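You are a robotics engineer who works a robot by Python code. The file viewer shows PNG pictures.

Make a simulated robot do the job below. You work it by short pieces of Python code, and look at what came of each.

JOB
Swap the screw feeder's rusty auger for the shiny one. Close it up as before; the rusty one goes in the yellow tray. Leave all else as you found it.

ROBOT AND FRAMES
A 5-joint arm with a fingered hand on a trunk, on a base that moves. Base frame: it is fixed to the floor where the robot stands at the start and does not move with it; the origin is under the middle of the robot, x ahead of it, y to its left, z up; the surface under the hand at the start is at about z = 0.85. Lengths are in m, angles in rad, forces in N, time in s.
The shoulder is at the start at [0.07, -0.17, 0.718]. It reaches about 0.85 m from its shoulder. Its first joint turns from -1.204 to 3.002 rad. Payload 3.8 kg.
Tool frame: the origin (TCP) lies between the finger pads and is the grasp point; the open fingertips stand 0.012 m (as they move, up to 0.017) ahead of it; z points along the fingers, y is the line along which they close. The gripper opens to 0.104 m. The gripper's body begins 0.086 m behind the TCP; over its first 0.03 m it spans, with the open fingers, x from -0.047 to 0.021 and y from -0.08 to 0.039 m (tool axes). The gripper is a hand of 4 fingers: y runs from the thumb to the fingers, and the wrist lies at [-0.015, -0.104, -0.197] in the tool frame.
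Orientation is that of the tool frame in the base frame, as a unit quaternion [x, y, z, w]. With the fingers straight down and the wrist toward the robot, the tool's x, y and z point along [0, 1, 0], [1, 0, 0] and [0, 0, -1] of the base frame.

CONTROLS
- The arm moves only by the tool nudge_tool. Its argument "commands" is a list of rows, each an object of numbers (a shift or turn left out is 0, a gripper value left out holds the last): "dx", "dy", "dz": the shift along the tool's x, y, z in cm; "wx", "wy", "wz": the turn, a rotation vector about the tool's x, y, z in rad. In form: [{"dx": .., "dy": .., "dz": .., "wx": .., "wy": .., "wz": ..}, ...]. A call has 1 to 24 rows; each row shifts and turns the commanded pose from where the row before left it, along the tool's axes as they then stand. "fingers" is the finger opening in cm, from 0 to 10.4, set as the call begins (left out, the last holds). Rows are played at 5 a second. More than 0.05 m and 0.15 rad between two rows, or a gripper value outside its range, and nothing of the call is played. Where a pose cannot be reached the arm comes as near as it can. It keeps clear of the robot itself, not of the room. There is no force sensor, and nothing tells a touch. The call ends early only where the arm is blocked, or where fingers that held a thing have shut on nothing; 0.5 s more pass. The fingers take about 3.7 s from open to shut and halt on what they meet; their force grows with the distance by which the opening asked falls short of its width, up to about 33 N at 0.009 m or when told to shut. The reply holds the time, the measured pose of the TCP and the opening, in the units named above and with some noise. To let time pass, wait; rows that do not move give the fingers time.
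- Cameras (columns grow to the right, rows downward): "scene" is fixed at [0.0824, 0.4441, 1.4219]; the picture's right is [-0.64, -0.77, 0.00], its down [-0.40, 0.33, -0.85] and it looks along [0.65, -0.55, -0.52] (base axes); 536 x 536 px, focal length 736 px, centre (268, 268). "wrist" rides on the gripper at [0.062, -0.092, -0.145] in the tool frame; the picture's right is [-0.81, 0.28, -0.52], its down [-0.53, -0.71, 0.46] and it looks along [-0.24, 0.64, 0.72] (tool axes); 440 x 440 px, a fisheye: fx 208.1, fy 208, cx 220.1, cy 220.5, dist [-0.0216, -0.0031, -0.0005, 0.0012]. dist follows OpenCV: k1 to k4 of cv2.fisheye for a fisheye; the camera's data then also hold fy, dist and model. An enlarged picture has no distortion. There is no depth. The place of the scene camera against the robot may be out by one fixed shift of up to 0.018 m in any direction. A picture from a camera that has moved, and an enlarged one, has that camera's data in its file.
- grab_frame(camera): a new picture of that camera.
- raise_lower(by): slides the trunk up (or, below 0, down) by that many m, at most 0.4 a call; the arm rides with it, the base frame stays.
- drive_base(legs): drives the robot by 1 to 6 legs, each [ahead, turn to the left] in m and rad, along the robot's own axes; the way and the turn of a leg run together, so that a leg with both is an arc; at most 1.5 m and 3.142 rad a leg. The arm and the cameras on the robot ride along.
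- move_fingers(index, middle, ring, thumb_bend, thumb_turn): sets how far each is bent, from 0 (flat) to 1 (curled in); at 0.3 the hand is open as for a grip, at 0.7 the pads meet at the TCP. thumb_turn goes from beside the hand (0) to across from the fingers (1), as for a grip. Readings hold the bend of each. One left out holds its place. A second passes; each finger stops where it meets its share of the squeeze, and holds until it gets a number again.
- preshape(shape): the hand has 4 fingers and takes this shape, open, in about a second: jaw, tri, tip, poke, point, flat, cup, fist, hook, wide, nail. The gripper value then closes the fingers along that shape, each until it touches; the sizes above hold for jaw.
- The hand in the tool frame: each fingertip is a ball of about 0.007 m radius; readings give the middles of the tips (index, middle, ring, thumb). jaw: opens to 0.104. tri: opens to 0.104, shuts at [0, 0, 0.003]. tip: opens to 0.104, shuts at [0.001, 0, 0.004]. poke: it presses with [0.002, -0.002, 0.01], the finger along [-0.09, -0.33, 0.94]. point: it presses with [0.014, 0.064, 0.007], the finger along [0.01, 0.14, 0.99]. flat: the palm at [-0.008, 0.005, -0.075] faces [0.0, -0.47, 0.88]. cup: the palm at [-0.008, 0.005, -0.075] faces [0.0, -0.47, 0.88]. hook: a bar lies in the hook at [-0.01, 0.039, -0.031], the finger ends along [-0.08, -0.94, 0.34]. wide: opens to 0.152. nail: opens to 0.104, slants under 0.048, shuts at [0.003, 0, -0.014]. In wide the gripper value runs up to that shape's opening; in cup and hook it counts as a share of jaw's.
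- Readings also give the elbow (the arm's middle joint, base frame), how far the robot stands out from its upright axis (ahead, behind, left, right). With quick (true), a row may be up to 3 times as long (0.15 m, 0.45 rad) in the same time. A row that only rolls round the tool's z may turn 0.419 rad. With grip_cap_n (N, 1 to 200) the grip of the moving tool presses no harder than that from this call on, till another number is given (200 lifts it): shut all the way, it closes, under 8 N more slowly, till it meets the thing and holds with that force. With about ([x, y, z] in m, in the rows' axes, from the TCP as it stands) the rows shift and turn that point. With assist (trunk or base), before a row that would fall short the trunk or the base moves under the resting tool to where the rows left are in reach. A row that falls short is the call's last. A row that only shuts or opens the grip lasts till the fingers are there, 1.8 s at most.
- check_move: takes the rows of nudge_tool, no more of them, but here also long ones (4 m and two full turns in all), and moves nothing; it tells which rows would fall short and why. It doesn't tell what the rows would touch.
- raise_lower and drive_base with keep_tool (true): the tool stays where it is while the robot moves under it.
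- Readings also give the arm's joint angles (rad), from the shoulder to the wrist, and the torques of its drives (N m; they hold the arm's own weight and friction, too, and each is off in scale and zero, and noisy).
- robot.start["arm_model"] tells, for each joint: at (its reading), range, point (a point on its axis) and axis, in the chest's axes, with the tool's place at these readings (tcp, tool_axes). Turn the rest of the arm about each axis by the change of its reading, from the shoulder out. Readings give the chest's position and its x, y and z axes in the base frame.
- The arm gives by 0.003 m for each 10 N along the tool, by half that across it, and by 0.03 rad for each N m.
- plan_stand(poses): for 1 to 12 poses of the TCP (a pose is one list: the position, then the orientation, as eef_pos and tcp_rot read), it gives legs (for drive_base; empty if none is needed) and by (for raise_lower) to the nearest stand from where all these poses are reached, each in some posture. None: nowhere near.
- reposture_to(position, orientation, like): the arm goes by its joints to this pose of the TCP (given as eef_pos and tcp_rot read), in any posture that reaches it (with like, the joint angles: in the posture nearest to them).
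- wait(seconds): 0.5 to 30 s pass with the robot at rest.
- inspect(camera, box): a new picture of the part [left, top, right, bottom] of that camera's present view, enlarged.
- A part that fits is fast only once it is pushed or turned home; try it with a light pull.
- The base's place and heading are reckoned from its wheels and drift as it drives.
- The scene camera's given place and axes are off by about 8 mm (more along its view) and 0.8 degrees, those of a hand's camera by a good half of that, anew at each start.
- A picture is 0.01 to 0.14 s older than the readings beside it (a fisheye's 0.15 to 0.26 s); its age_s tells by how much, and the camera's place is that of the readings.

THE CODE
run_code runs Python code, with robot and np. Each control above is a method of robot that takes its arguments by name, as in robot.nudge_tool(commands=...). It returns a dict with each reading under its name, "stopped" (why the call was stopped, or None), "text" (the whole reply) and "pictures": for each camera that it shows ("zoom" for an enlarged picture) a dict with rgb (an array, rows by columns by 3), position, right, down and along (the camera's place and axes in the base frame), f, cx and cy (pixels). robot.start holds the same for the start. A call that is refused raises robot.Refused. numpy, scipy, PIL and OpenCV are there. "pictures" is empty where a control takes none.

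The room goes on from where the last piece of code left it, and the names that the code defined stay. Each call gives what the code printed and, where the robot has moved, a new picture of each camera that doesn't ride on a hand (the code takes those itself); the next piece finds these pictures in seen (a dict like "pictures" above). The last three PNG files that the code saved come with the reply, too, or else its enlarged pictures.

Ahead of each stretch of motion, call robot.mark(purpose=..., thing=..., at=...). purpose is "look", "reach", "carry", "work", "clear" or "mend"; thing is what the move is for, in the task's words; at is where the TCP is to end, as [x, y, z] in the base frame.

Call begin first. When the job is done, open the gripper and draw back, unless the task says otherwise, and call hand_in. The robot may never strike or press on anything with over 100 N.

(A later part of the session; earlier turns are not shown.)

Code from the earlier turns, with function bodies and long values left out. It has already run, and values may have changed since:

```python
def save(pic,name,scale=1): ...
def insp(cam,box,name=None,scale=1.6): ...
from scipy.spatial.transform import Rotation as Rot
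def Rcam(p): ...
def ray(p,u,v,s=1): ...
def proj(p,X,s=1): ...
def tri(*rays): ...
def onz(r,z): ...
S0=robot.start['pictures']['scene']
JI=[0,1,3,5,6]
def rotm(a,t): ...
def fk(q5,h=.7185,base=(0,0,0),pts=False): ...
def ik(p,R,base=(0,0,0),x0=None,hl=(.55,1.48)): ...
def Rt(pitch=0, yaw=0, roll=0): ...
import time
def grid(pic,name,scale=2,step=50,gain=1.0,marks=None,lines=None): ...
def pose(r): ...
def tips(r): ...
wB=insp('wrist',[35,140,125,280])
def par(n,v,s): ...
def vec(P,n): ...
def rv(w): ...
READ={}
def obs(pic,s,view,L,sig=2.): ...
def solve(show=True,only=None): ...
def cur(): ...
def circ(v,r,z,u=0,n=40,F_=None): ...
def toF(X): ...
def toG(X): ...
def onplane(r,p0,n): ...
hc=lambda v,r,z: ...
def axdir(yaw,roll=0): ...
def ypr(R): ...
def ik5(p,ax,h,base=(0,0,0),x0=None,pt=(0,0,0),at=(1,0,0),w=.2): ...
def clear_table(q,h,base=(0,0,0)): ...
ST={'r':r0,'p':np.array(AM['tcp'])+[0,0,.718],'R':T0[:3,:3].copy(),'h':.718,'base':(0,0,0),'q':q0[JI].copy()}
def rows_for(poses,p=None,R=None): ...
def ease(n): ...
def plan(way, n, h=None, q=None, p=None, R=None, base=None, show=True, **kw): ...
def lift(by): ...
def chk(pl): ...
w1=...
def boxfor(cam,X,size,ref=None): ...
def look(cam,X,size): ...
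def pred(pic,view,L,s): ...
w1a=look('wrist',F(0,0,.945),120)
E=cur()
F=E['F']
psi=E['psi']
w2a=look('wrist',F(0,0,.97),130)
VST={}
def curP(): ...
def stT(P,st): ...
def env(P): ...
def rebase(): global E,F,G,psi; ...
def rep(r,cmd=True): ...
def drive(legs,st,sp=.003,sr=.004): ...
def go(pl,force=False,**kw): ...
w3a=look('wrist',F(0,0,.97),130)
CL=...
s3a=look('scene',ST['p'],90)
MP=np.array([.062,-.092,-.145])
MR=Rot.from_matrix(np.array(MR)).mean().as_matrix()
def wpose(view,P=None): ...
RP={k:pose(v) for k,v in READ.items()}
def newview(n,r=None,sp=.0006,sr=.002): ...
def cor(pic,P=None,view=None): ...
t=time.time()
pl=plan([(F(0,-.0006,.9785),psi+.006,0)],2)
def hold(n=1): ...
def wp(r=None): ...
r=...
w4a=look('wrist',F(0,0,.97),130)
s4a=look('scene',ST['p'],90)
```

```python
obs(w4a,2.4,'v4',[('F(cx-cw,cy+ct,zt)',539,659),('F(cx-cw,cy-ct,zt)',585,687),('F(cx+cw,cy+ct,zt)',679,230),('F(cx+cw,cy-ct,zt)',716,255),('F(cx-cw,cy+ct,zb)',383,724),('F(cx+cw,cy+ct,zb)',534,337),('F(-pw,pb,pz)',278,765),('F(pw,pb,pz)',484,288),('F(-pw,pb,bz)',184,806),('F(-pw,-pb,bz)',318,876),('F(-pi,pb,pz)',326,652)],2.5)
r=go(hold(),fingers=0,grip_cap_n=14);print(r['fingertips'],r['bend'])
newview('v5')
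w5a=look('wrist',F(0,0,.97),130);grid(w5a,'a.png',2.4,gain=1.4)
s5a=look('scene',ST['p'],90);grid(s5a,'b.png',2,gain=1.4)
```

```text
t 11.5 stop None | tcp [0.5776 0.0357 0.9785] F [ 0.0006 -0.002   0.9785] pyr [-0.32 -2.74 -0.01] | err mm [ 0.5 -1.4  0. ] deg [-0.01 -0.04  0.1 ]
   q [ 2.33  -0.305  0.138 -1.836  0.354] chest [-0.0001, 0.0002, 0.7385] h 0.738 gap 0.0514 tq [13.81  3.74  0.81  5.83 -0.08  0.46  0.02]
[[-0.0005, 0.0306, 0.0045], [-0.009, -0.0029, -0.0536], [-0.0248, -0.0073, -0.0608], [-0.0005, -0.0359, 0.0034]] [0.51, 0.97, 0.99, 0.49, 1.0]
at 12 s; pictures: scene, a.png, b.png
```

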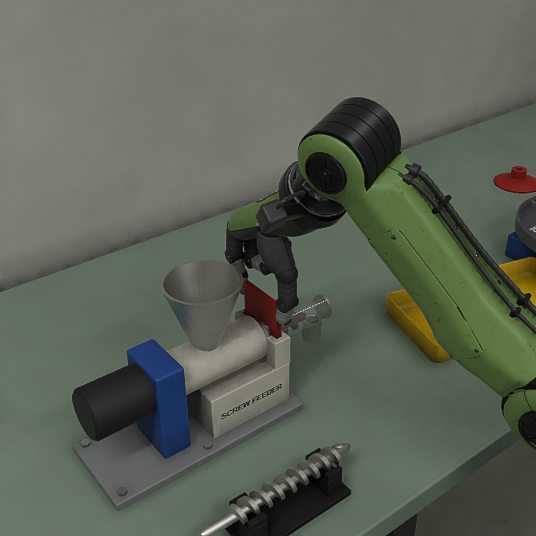

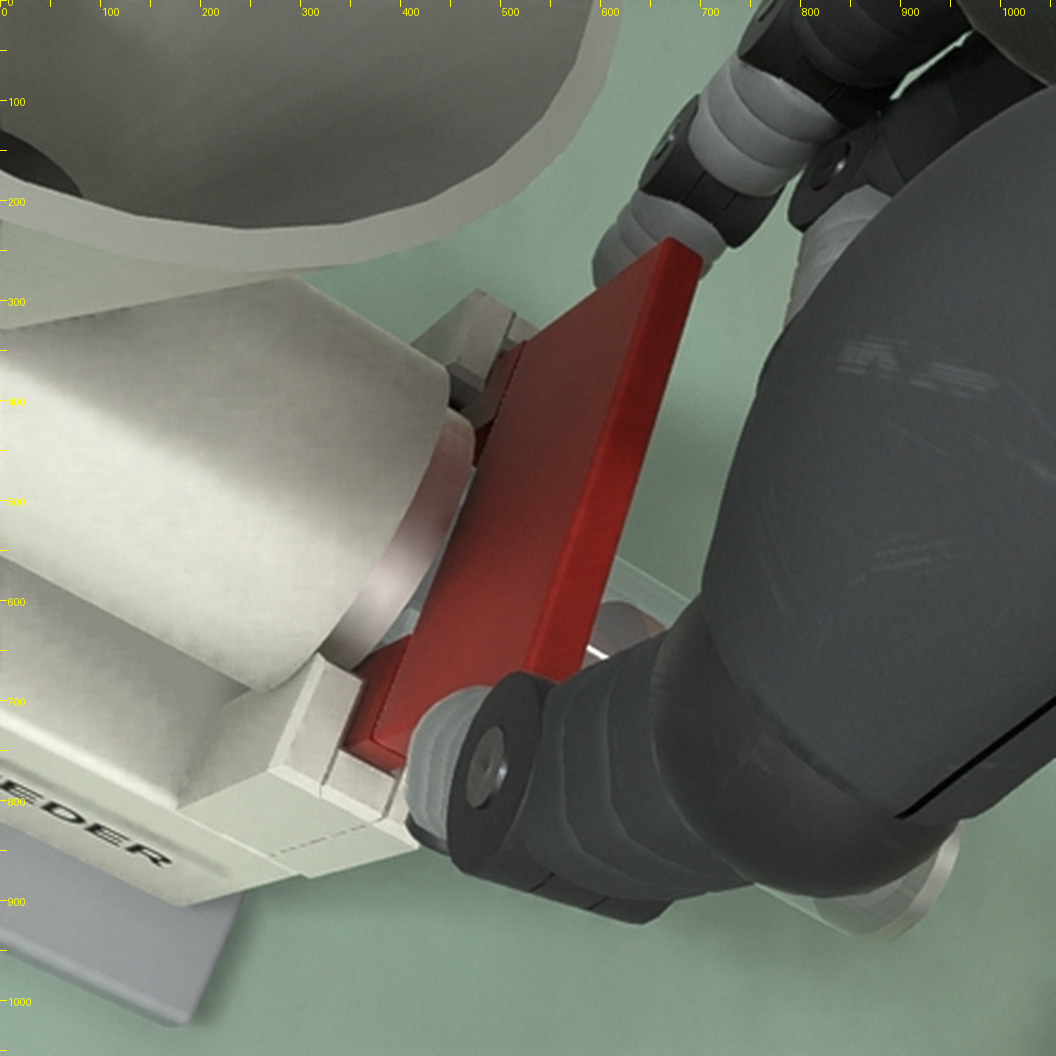

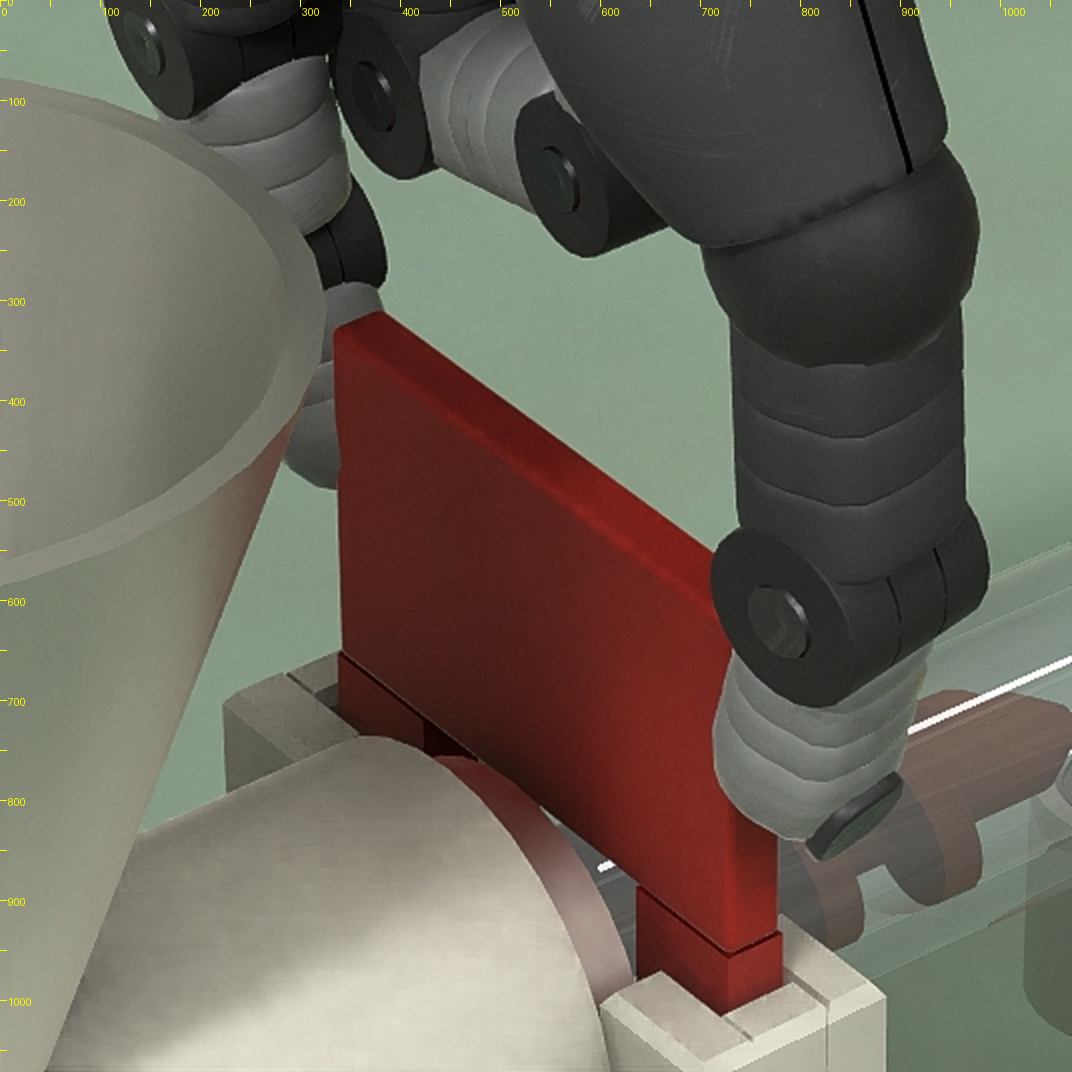

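```python
GRASP_CLIP=dict(q=ST['q'].copy(),h=ST['h'],base=ST['base'],p=ST['p'].copy(),R=ST['R'].copy())
robot.mark(purpose='work',thing='red clip of the screw feeder',at=(ST['p']+[0,0,.055]).tolist())
r=lift(.055);print(r['fingertips'],r['bend'])
newview('v6')
w6a=look('wrist',ST['p']-[0,0,.03],150);grid(w6a,'a.png',2.4,gain=1.4)
s6a=look('scene',ST['p']-[0,0,.04],110);grid(s6a,'b.png',2,gain=1.4)
```

```text
t 12.7 stop None | tcp [0.5778 0.0355 1.0321] F [ 0.0008 -0.0022  1.0321] pyr [-0.49 -2.74 -0.01] | err mm [ 0.7 -1.6 -1.4] deg [-0.01  0.12  0.1 ]
   q [ 2.33  -0.305  0.136 -1.836  0.354] chest [0.0004, 0.0, 0.7937] h 0.793 gap 0.0514 tq [14.08  4.04  0.72  5.98 -0.02  0.38  0.  ]
[[-0.0005, 0.0306, 0.0045], [-0.009, -0.002, -0.0589], [-0.0248, -0.0053, -0.0644], [-0.0005, -0.0359, 0.0034]] [0.51, 1.0, 1.0, 0.49, 1.0]
at 13 s; pictures: scene, a.png, b.png
```

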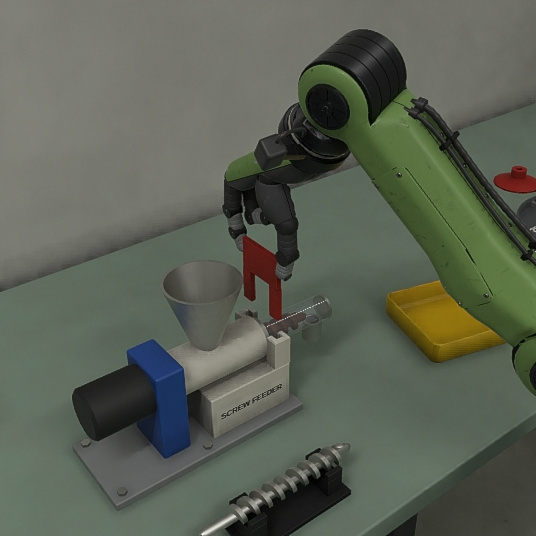

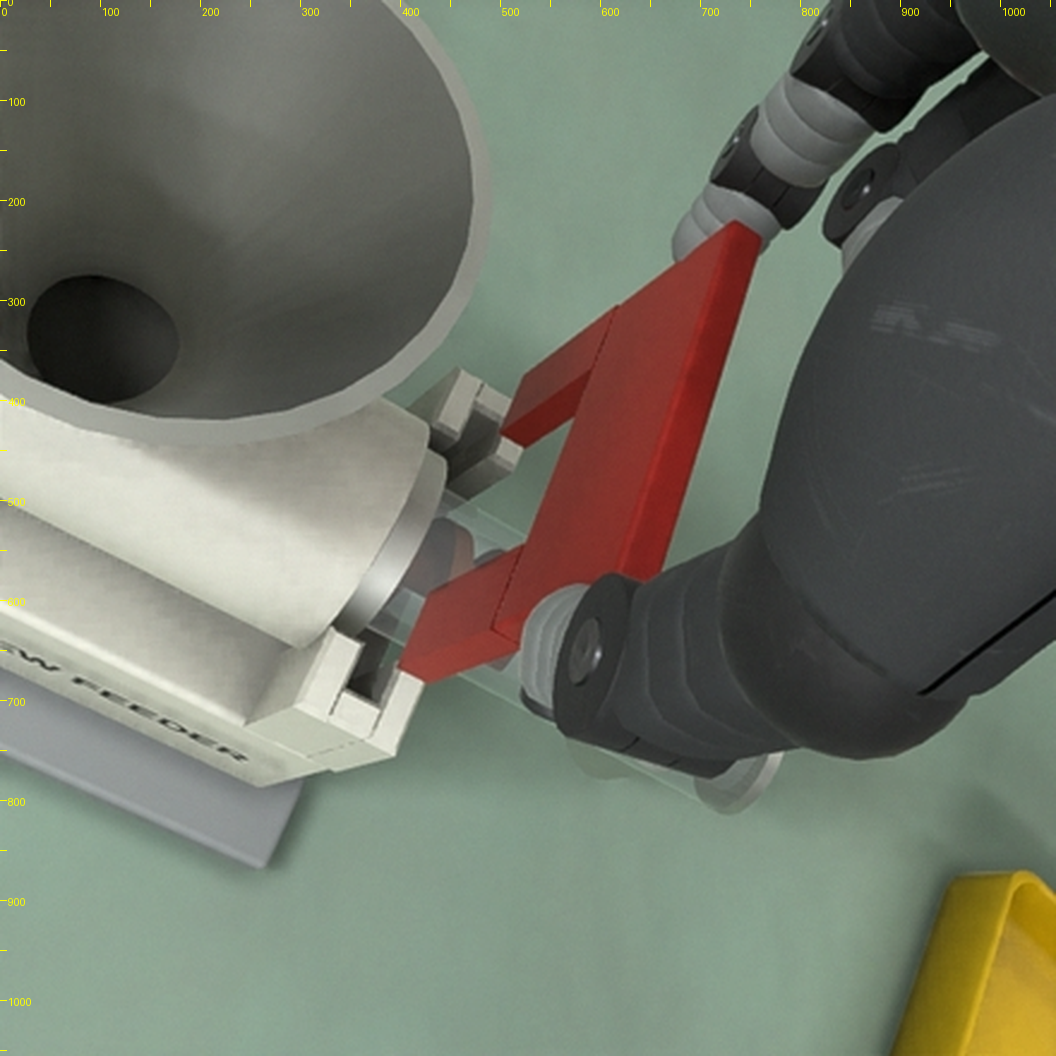

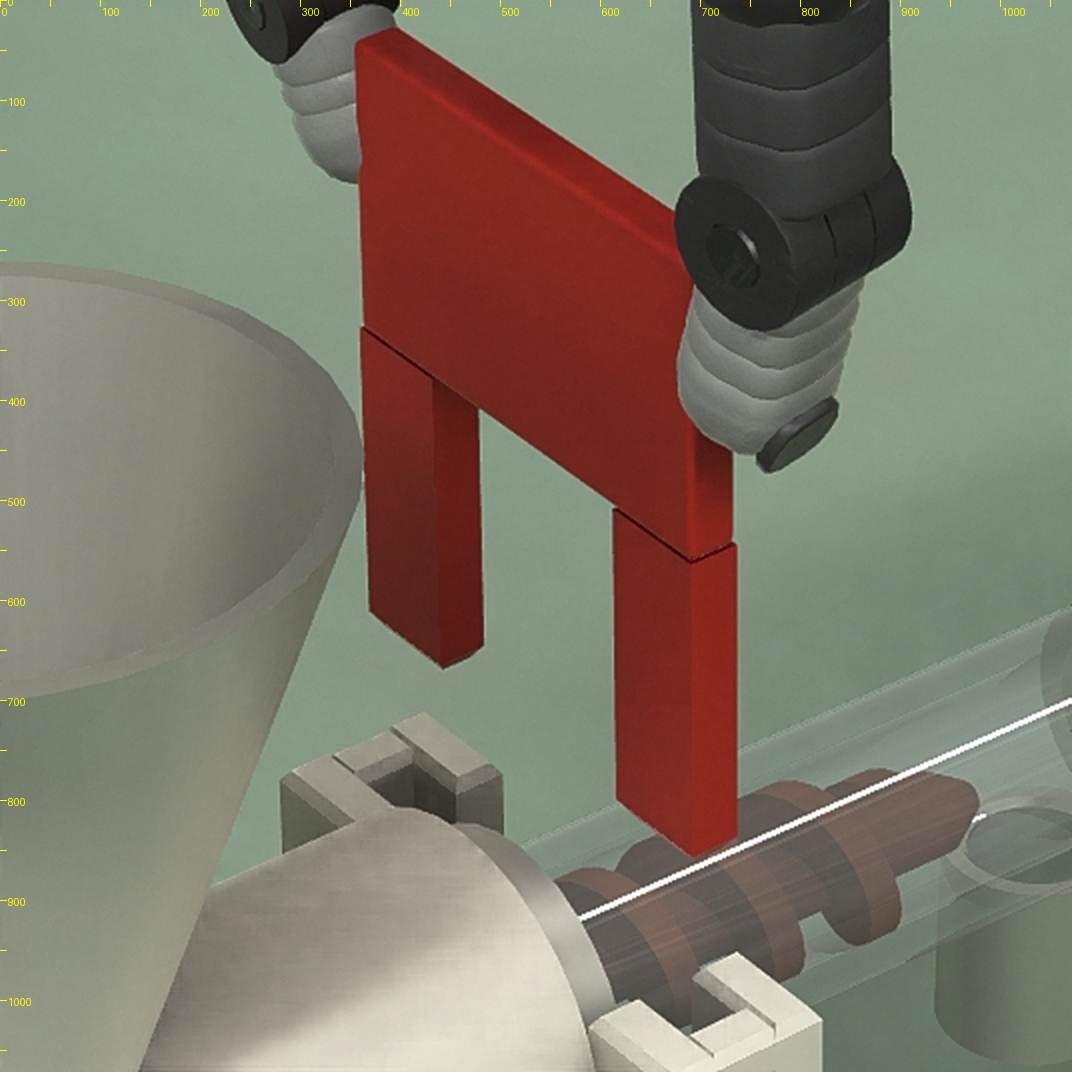

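```python
s6b=look('scene',F(0.0,0,.972),50);grid(s6b,'a.png',2,gain=2.2)
w6b=look('wrist',F(0.0,0,.975),60);grid(w6b,'b.png',2.4,gain=1.8)
```

```text
at 13 s; pictures: a.png, b.png
```

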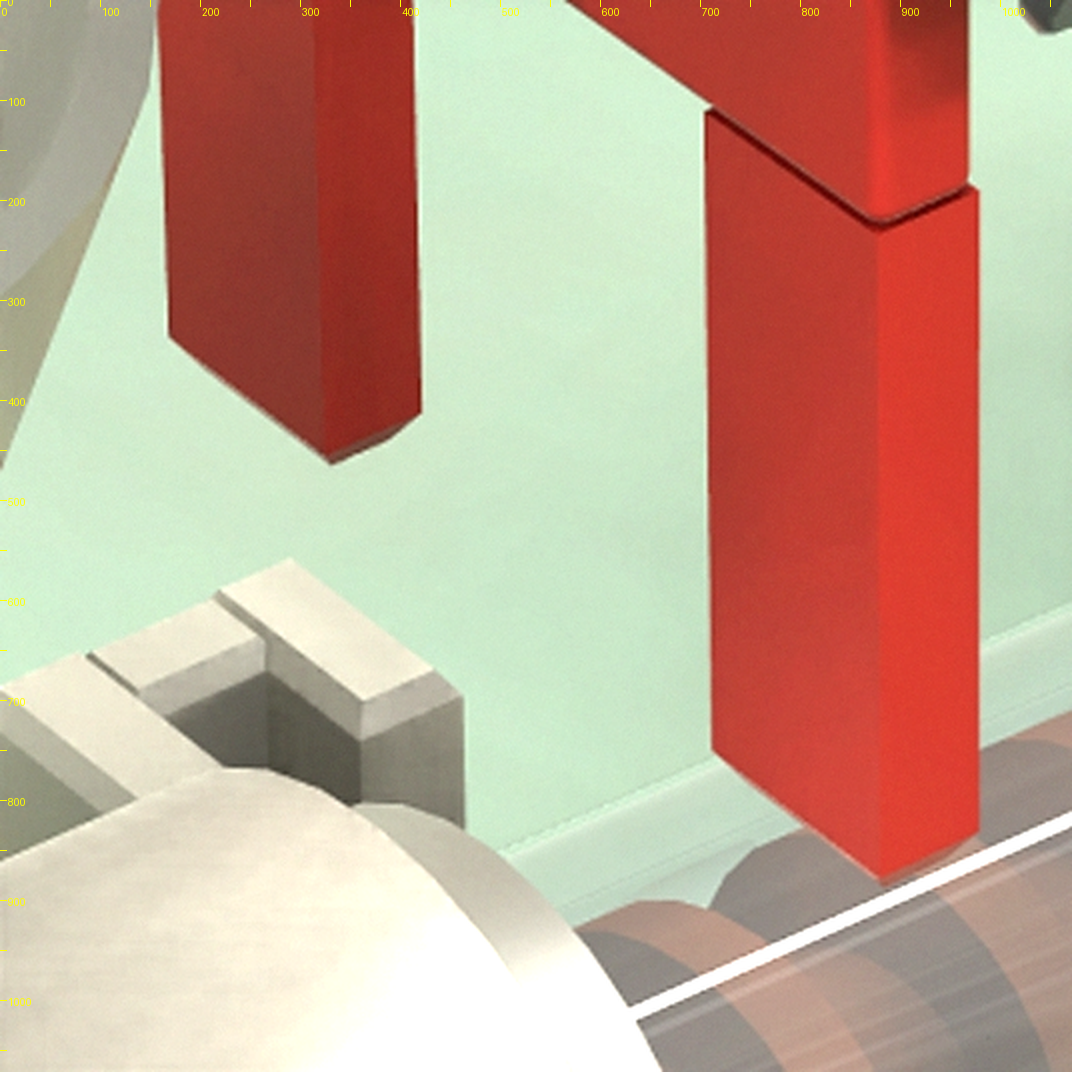

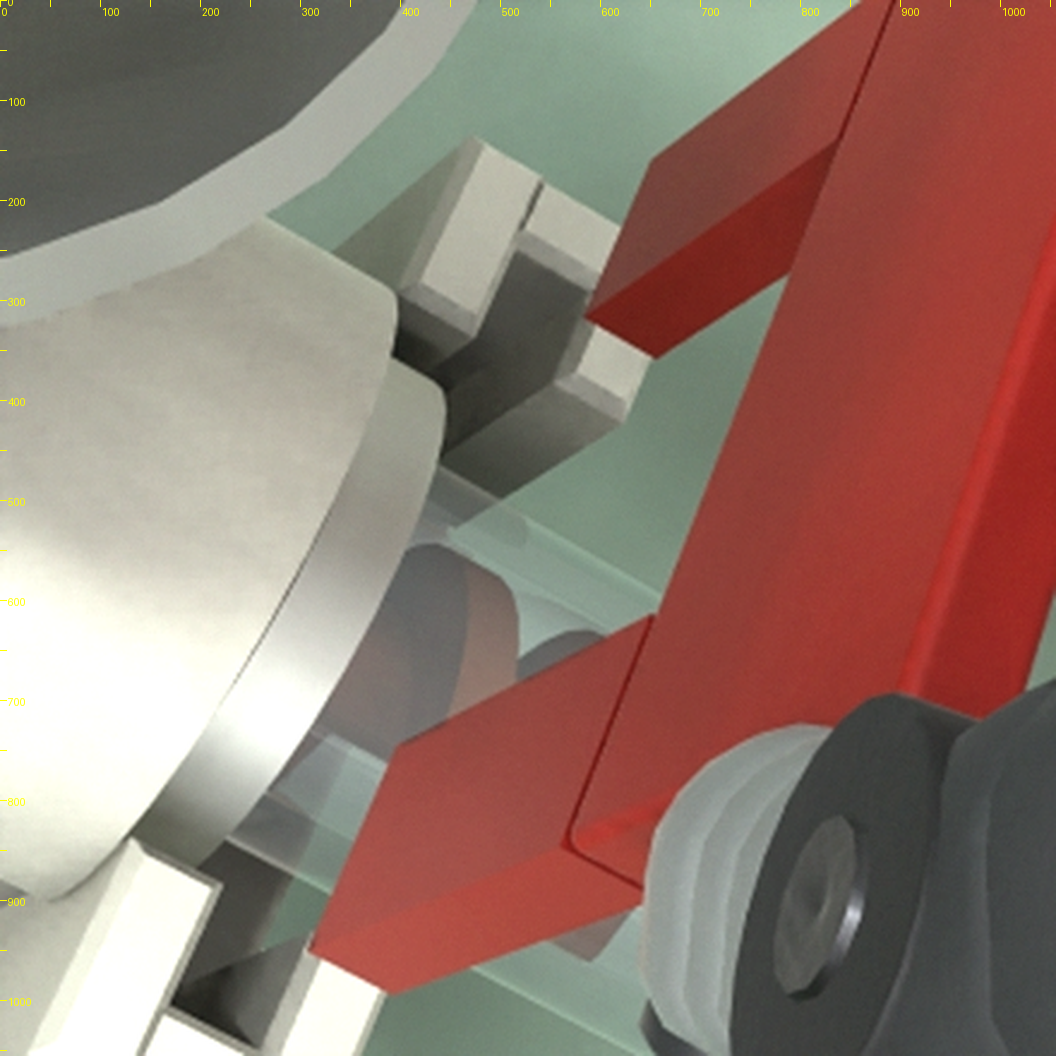

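```python
_env3=env
def env(P):
    E=_env3(P)
    # clip frame: u across, v along the feeder, z up from the top of the legs
    E['K']=lambda view,n,u,v,z:E['TOOL'](view,vec(P,n+'p')+rv(vec(P,n+'r'))@np.array([v,u,-z]))
    return E
def inhand(n,p0,sp=.003,sr=.05):
    for i in range(3): par(f'{n}p{i}',p0[i],sp);par(f'{n}r{i}',0,sr)
inhand('k',[0,-.002,.0265]);par('ll',.038,.003)
K=lambda s,v='v6',n='k':f'K("{v}","{n}",{s})'
obs(s6a,2,'v6',[(K('cw,ct,0'),360,327),(K('-cw,ct,0'),692,563),(K('-cw,-ct,0'),737,545),(K('-ci,ct,0'),613,509),(K('cw,ct,zt-zb'),354,42),(K('cw,-ct,zt-zb'),396,25)])
obs(s6b,2,'v6',[(K('cw,ct,-ll'),169,335),(K('ci,ct,-ll'),328,456),(K('ci,-ct,-ll'),421,413),(K('-ci,ct,-ll'),712,749),(K('-cw,ct,-ll'),881,877),(K('-cw,-ct,-ll'),979,831),(K('-ci,ct,0'),705,109),(K('-cw,ct,0'),878,233),(K('-cw,-ct,0'),979,190)],3)
obs(w6b,2.4,'v6',[(K('cw,ct,-ll'),651,160),(K('ci,ct,-ll'),583,318),(K('ci,-ct,-ll'),656,360),(K('-ci,ct,-ll'),397,746),(K('-cw,ct,-ll'),309,949),(K('-cw,-ct,-ll'),392,995),(K('-ci,ct,0'),651,613),(K('-cw,ct,0'),564,846),('F(pw,pb,pz)',471,135),('F(pi,-pb,pz)',622,424),('F(-pi,pb,pz)',131,838)],3)
obs(w6a,2.4,'v6',[(K('cw,ct,zt-zb'),735,218),(K('cw,-ct,zt-zb'),765,238),(K('cw,ct,0'),618,305),('F(-pw,pb,pz)',297,703),('F(-pw,-pb,pz)',396,755),('F(-pw,pb,bz)',244,724),('F(-pw,-pb,bz)',335,772)],2.5)
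solve();rebase()
print('clip in world pyr',np.degrees(ypr(wpose('v6')[1]@rv(E['V']('kr')))),'foot',toF(E['K']('v6','k',0,0,-E['ll']-.0015)),'tcp',toF(wpose('v6')[0]))
sT=look('scene',[.57,-.19,.865],90);grid(sT,'a.png',2,gain=1.5)
wT=look('wrist',[.56,-.2,.865],70);grid(wT,'b.png',2.4,gain=1.3)
```

```text
fx=0.5770±0.0011; fy=0.0375±0.0010; psi=-0.0556±0.0037; cx=0.0001±0.0001; cy=-0.0002±0.0001; cw=0.0289±0.0001; ct=0.0029±0.0000; ci=0.0157±0.0001; zb=0.9519±0.0010; zt=0.9876±0.0010; pw=0.0360±0.0002; pb=0.0103±0.0001; pi=0.0216±0.0001; pz=0.9458±0.0010; bz=0.9126±0.0010; lw=0.0500±0.0003; lf=-0.0188±0.0003; lb=0.2107±0.0010; lt=0.8600±0.0012; tz=0.8507±0.0012; kb=0.0902±0.0006; bu=0.0401±0.0003; bv1=0.1012±0.0006; bv2=0.1993±0.0010; bt=0.8638±0.0012; sp0=-0.0026±0.0029; sr0=-0.0113±0.0018; wp0=-0.0014±0.0009; wr0=0.0002±0.0023; ft0=-0.0003±0.0008; th0=0.0005±0.0009; sp1=0.0020±0.0017; sr1=0.0056±0.0033; wp1=0.0022±0.0009; wr1=-0.0008±0.0022; ft1=0.0006±0.0009; th1=-0.0011±0.0011; sp2=0.0045±0.0040; sr2=0.0137±0.0022; wp2=0.0104±0.0015; wr2=-0.0022±0.0028; ft2=0.0001±0.0008; th2=-0.0005±0.0010; gx=0.4365±0.0014; gy=0.1266±0.0013; gpsi=-0.0556±0.0038; gw=0.0250±0.0002; gl=0.0598±0.0003; gt=0.8563±0.0012; gs=0.8752±0.0011; gc=0.8840±0.0011; gsw=0.0168±0.0001; gsi=0.0117±0.0001; gv0=0.0363±0.0002; gv1=0.0539±0.0003; b1x=-0.0012±0.0005; b1y=0.0016±0.0013; b1t=0.0006±0.0021; kp0=0.0010±0.0009; kr0=-0.0165±0.0032; kp1=-0.0017±0.0011; kr1=-0.0051±0.0031; kp2=0.0255±0.0010; kr2=0.0028±0.0043; ll=0.0374±0.0003
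  res v0 F(-pw,-pb,lt) [0.8648 6.6354]
  res v0 F(-pw,kb,lt) [2.6823 6.9538]
  res v0 F(-lw,lf,lt) [-5.6169 -8.2309]
rms 0.6408022996188333
clip in world pyr [ 0.4965 -2.9009 -0.3136] foot [-0.0007 -0.0004  0.9683] tcp [ 0.0009 -0.0011  1.0327]
at 13 s; pictures: a.png, b.png
```

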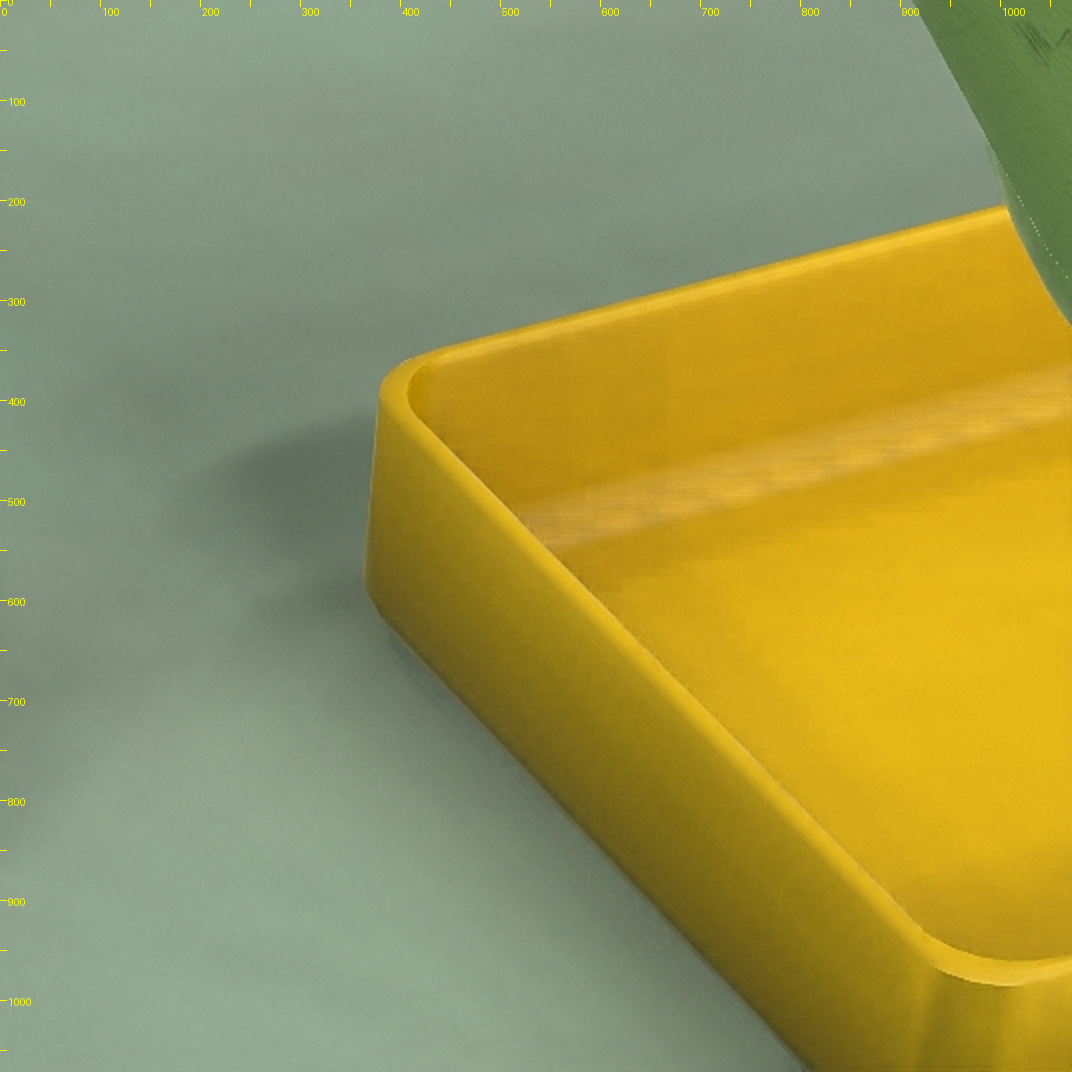

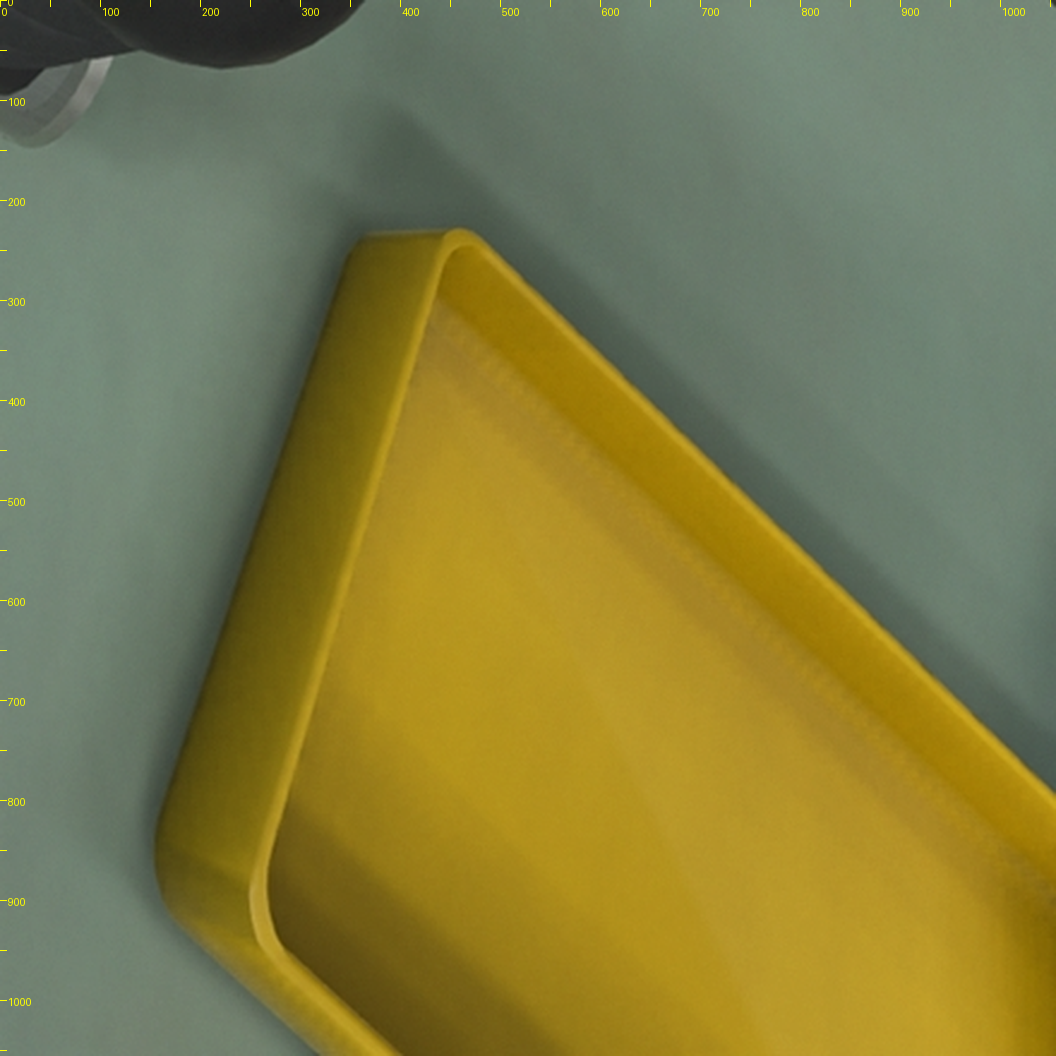

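```python
tz=E['tz']
print('bottom',[onz(ray(cor(sT),*uv,2),tz) for uv in[(382,615),(810,1070)]],[onz(ray(cor(wT),*uv,2.4),tz) for uv in[(348,258),(160,810)]])
for z in [.874,.878,.882]:
    print('top',z,[onz(ray(cor(sT),*uv,2),z) for uv in[(392,418),(915,952),(430,350),(1005,205)]],[onz(ray(cor(wT),*uv,2.4),z) for uv in[(436,250),(253,862),(480,237),(1050,790)]])
print([onz(ray(cor(w1,view='v1'),*uv,2.2),.88) for uv in[(553,832),(622,692),(747,800),(708,900)]])
base=(-.0012,.0016,-.02)
for p,yaw,roll in [((.612,-.18,.915),-.02,0),((.612,-.18,.915),-.045,.02),((.62,-.18,.915),-.05,.02)]:
    x,e=ik(np.array(p),Rt(-.0165,yaw,roll),base,x0=np.r_[2.2,-.1,.2,-1.8,.1,.7]);print(p,yaw,roll,x,round(e,4),round(clear_table(x[:5],x[5],base),3))
for h in [.66,.67,.68,.69]:
    q,e=ik5(np.array((.612,-.18,.915)),axdir(-.047,.02),h,base);print(h,q,e,np.degrees(ypr(fk(q,h,base)[:3,:3])),clear_table(q,h,base))
sJ=insp('scene',[396,250,536,390]);grid(sJ,'a.png',2,gain=1.5,marks=[])if False else grid(cor(sJ),'a.png',2,gain=1.5,lines=[[fk(ST['q'],ST['h'],ST['base'],pts=True)[1][i] for i in (2,3)],[fk(ST['q'],ST['h'],ST['base'],pts=True)[1][i]+np.array([.03,.03,-.025]) for i in (2,3)]])
```

```text
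bottom [array([ 0.5851, -0.183 ,  0.8507]), array([ 0.5028, -0.1557,  0.8507])] [array([ 0.5842, -0.1816,  0.8507]), array([ 0.4894, -0.1501,  0.8507])]
top 0.874 [array([ 0.5885, -0.1858,  0.874 ]), array([ 0.4909, -0.1537,  0.874 ]), array([ 0.5947, -0.199 ,  0.874 ]), array([ 0.5713, -0.27  ,  0.874 ])] [array([ 0.5859, -0.1836,  0.874 ]), array([ 0.4872, -0.1515,  0.874 ]), array([ 0.5919, -0.1954,  0.874 ]), array([ 0.5372, -0.3637,  0.874 ])]
top 0.878 [array([ 0.5848, -0.1812,  0.878 ]), array([ 0.4879, -0.1493,  0.878 ]), array([ 0.5909, -0.1942,  0.878 ]), array([ 0.5677, -0.2647,  0.878 ])] [array([ 0.5847, -0.1798,  0.878 ]), array([ 0.4873, -0.1481,  0.878 ]), array([ 0.5906, -0.1914,  0.878 ]), array([ 0.5367, -0.3574,  0.878 ])]
top 0.882 [array([ 0.5812, -0.1765,  0.882 ]), array([ 0.4849, -0.1449,  0.882 ]), array([ 0.5872, -0.1895,  0.882 ]), array([ 0.5641, -0.2595,  0.882 ])] [array([ 0.5835, -0.1759,  0.882 ]), array([ 0.4874, -0.1447,  0.882 ]), array([ 0.5893, -0.1874,  0.882 ]), array([ 0.5361, -0.3511,  0.882 ])]
[array([ 0.477 , -0.1494,  0.88  ]), array([ 0.5904, -0.1854,  0.88  ]), array([ 0.5174, -0.4106,  0.88  ]), array([ 0.4073, -0.371 ,  0.88  ])]
(0.612, -0.18, 0.915) -0.02 0 [ 2.2058  0.0241  0.3106 -1.8871 -0.0241  0.6762] 0.0 0.062
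(0.612, -0.18, 0.915) -0.045 0.02 [ 2.2609  0.0262  0.1955 -1.8269  0.0058  0.6739] 0.0 0.079
(0.62, -0.18, 0.915) -0.05 0.02 [ 2.1473  0.0256  0.3935 -1.9112  0.0105  0.6867] 0.0 0.052
0.66 [ 2.1976  0.0256  0.3826 -1.8912  0.008 ] 1.3274348588119199e-08 [ 2.4574 -2.6929  1.1459] 0.047144725157768824
0.67 [ 2.2105  0.0259  0.3206 -1.8826  0.0077] 4.422080138781745e-11 [ 0.1415 -2.6929  1.1459] 0.05903207272149077
0.68 [ 2.2212  0.0262  0.2633 -1.8731  0.0074] 4.8070650527003325e-09 [-1.9884 -2.6929  1.1459] 0.07079103999183145
0.69 [ 2.23    0.0265  0.2098 -1.8629  0.0071] 1.1371489327998955e-10 [-3.9615 -2.6929  1.1459] 0.08041610568243977
at 13 s; pictures: a.png
```

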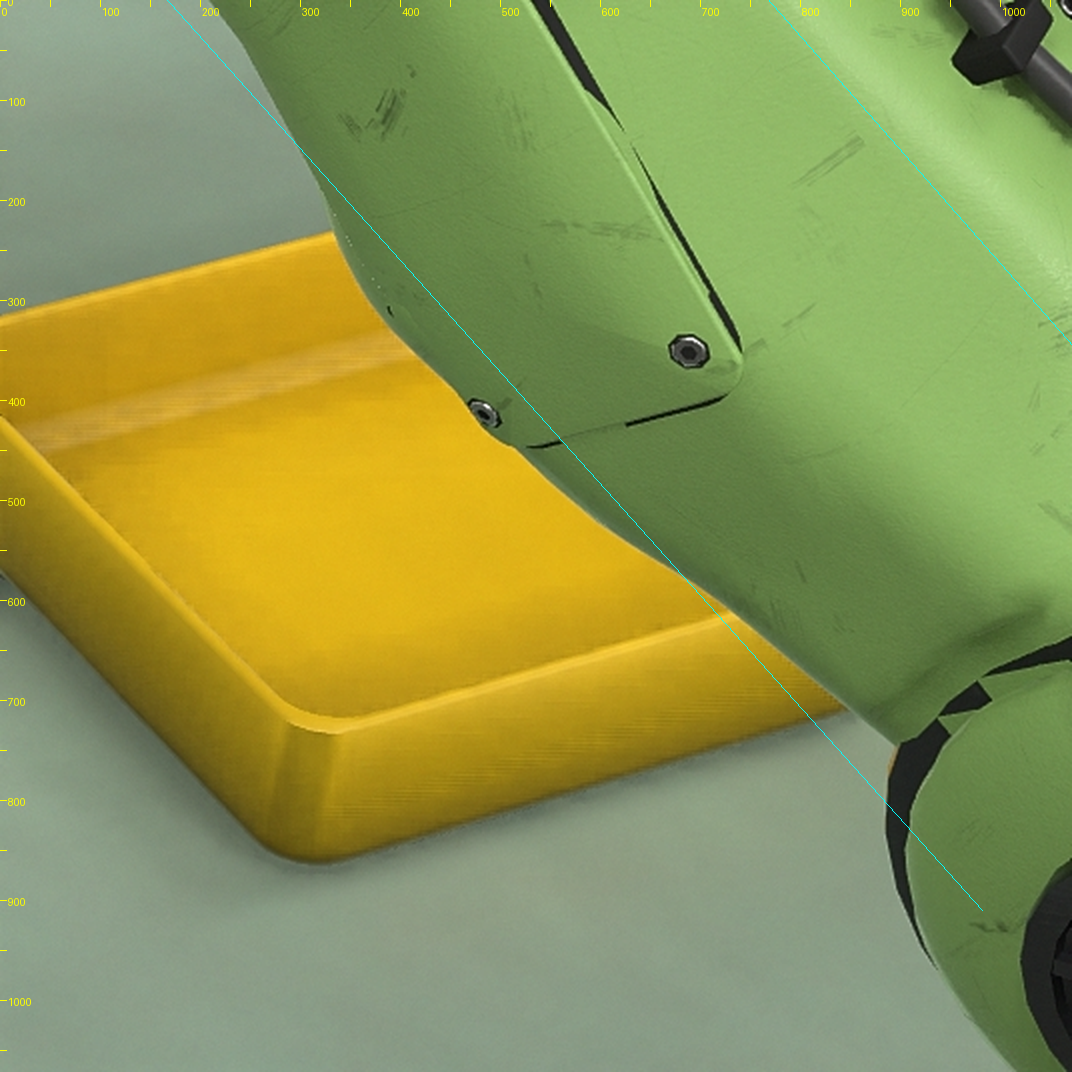

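```python
def jplan(q1,n,show=True,via=None):
    qa=ST['q'];out=[];qs=[]
    for t in ease(n):
        q=qa+(q1-qa)*t if via is None else (1-t)**2*qa+2*t*(1-t)*(2*via-(qa+q1)/2)+t*t*q1
        T=fk(q,ST['h'],ST['base']);out.append((T[:3,3],T[:3,:3]));qs.append(q)
        if show: print(' ',T[:3,3],np.degrees(ypr(T[:3,:3])).round(1),q,'tab %.3f'%clear_table(q,ST['h'],ST['base']))
    return dict(poses=out,q=np.array(q1),e=0,qs=qs)
Rk=rv(E['V']('kr'));foot=E['V']('kp')+Rk@[0,0,E['ll']+.0015];kz=Rk[:,2];print(foot,kz)
lean=np.radians(1.0);down=np.array([0,np.sin(lean),-np.cos(lean)])
tgt=np.array([.607,-.1725,tz])
b2=(ST['base'][0],ST['base'][1],-.025)
for h in np.arange(.664,.678,.002):
    q,e=ik5(tgt,down,h,b2,[2.26,.02,.2,-1.83,0],pt=foot,at=kz);print(round(h,3),q,round(e,5),np.degrees(ypr(fk(q,h,b2)[:3,:3])),clear_table(q,h,b2))
```

```text
[ 0.0008 -0.0011  0.0644] [-0.0051  0.0165  0.9999]
0.664 [ 2.2785  0.0136  0.1923 -1.8288  0.0259] 0.00341 [-0.2368 -3.2156  1.3867] 0.0783386188528836
0.666 [ 2.2756  0.0135  0.1923 -1.8293  0.0254] 0.00253 [-0.4329 -3.1956  1.3625] 0.07883514592710804
0.668 [ 2.2727  0.0135  0.1923 -1.8299  0.0249] 0.00166 [-0.6285 -3.1756  1.3385] 0.07934797217566976
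0.67 [ 2.2699  0.0134  0.1923 -1.8305  0.0245] 0.00079 [-0.8235 -3.1553  1.3147] 0.07988979679251015
0.672 [ 2.2491  0.0133  0.2318 -1.8522  0.0244] 0.0 [-1.0017 -3.1604  1.293 ] 0.07437640220237626
0.674 [ 2.2008  0.0133  0.3328 -1.905   0.0253] 0.0 [-1.0028 -3.2229  1.293 ] 0.05958370487893964
0.676 [ 2.1739  0.0132  0.387  -1.9322  0.0258] 0.0 [-1.0034 -3.2576  1.2929] 0.05207449465452039
0.678 [ 2.1525  0.0132  0.429  -1.9529  0.0262] 0.0 [-1.0039 -3.2851  1.2929] 0.046489644339702575
at 13 s; pictures: none, as the robot has not moved
```

```python
robot.mark(purpose='carry',thing='red clip of the screw feeder',at=[.609,-.176,.915])
r=drive([(0,-.041)],'b2')
q,e=ik5(tgt+[0,.002,0],down,.671,ST['base'],[2.26,.02,.2,-1.83,0],pt=foot,at=kz);print(q,e)
r=go(jplan(q,9))
qm=np.array(r['joint angles'])[JI];print('clear at bottom',clear_table(qm,.671,ST['base']))
if clear_table(qm,.68,ST['base'])>.064 and np.linalg.norm(wp()[0]-ST['p'])<.004:
    r=lift(.683-ST['h'])
newview('v7')
c=E['K']('v6','k',0,0,0);E=cur();c=E['K']('v7','k',0,0,-.015)
w7a=look('wrist',c,100);grid(w7a,'a.png',2.4,gain=1.5)
s7a=look('scene',c,90);grid(s7a,'b.png',2,gain=1.5)
KL=['cw,ct,0','-cw,ct,0','-cw,-ct,0','-ci,ct,0','cw,ct,zt-zb','cw,ct,-ll','ci,ct,-ll','ci,-ct,-ll','-ci,ct,-ll','-cw,ct,-ll','-cw,-ct,-ll']
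pred(w7a,'v7',[K(s,'v7') for s in KL],2.4);pred(s7a,'v7',[K(s,'v7') for s in KL],2)
```

```text
t 13.6 stop None | tcp [0.578  0.0125 1.0333] F [ 0.0023 -0.0249  1.0333] pyr [-0.49 -5.23 -0.02] | err mm [-0.4 -1.1 -0.2] deg [-0.01  0.13 -0.01]
   q [ 2.33  -0.304  0.138 -1.836  0.354] chest [0.0004, 0.0001, 0.7937] h 0.793 gap 0.0514 tq [14.17  3.47  0.67  5.39 -0.05  0.55 -0.01]
   odo [ 0.0004  0.0001 -0.0258] [0.0022, 0.0022, -0.027]
[ 2.269   0.0099  0.1921 -1.8319  0.0278] 0.00011743292444565129
  [0.582  0.0007 1.0352] [-0.4 -5.   0.1] [ 2.3292 -0.2824  0.1345 -1.8316  0.332 ] tab 0.183
  [ 0.5866 -0.0176  1.0373] [-0.6 -4.8  0.3] [ 2.3226 -0.2504  0.1408 -1.8316  0.2987] tab 0.181
  [ 0.5917 -0.0399  1.0391] [-0.7 -4.5  0.5] [ 2.3147 -0.2119  0.1484 -1.8317  0.2586] tab 0.179
  [ 0.5966 -0.0647  1.0403] [-0.8 -4.2  0.7] [ 2.306  -0.1695  0.1568 -1.8317  0.2145] tab 0.176
  [ 0.6009 -0.0907  1.0408] [-0.8 -3.9  0.9] [ 2.297  -0.1259  0.1654 -1.8318  0.1691] tab 0.174
  [ 0.6043 -0.1161  1.0405] [-0.9 -3.6  1.1] [ 2.2882 -0.0835  0.1737 -1.8318  0.125 ] tab 0.171
  [ 0.6067 -0.1394  1.0395] [-0.9 -3.4  1.2] [ 2.2803 -0.045   0.1813 -1.8319  0.085 ] tab 0.169
  [ 0.6082 -0.1588  1.0382] [-1.  -3.3  1.3] [ 2.2737 -0.013   0.1876 -1.8319  0.0517] tab 0.167
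  [ 0.609  -0.1728  1.037 ] [-1.  -3.2  1.3] [ 2.269   0.0099  0.1921 -1.8319  0.0278] tab 0.166
t 16.1 stop None | tcp [ 0.6082 -0.1724  1.0381] F [ 0.0428 -0.2078  1.0381] pyr [-0.85 -3.05  1.44] | err mm [-0.8  0.4  1.1] deg [ 0.13 -0.13  0.11]
   q [ 2.25   0.01   0.237 -1.857  0.028] chest [0.0001, 0.0, 0.7934] h 0.793 gap 0.0514 tq [14.33 -1.26  0.97  5.43 -0.09  0.39  0.02]
clear at bottom 0.07364354290935557
t 17.9 stop None | tcp [ 0.6086 -0.1738  0.9263] F [ 0.0433 -0.2092  0.9263] pyr [-1.01 -3.06  1.27] | err mm [-0.4 -1.  -0.7] deg [-0.03  0.03  0.12]
   q [ 2.25   0.012  0.239 -1.859  0.026] chest [-0.001, 0.0002, 0.6826] h 0.683 gap 0.0514 tq [15.98 -0.63  1.11  5.71 -0.11  0.58  0.05]
[('K("v7","k",cw,ct,0)', 697, 185), ('K("v7","k",-cw,ct,0)', 495, 701), ('K("v7","k",-cw,-ct,0)', 550, 731), ('K("v7","k",-ci,ct,0)', 548, 564), ('K("v7","k",cw,ct,zt-zb)', 882, 44), ('K("v7","k",cw,ct,-ll)', 548, 299), ('K("v7","k",ci,ct,-ll)', 507, 391), ('K("v7","k",ci,-ct,-ll)', 549, 415), ('K("v7","k",-ci,ct,-ll)', 398, 642), ('K("v7","k",-cw,ct,-ll)', 346, 763), ('K("v7","k",-cw,-ct,-ll)', 395, 788)]
[('K("v7","k",cw,ct,0)', 355, 324), ('K("v7","k",-cw,ct,0)', 730, 553), ('K("v7","k",-cw,-ct,0)', 769, 535), ('K("v7","k",-ci,ct,0)', 641, 499), ('K("v7","k",cw,ct,zt-zb)', 376, 44), ('K("v7","k",cw,ct,-ll)', 333, 608), ('K("v7","k",ci,ct,-ll)', 414, 660), ('K("v7","k",ci,-ct,-ll)', 452, 642), ('K("v7","k",-ci,ct,-ll)', 613, 788), ('K("v7","k",-cw,ct,-ll)', 699, 843), ('K("v7","k",-cw,-ct,-ll)', 738, 824)]
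at 18 s; pictures: scene, a.png, b.png
```

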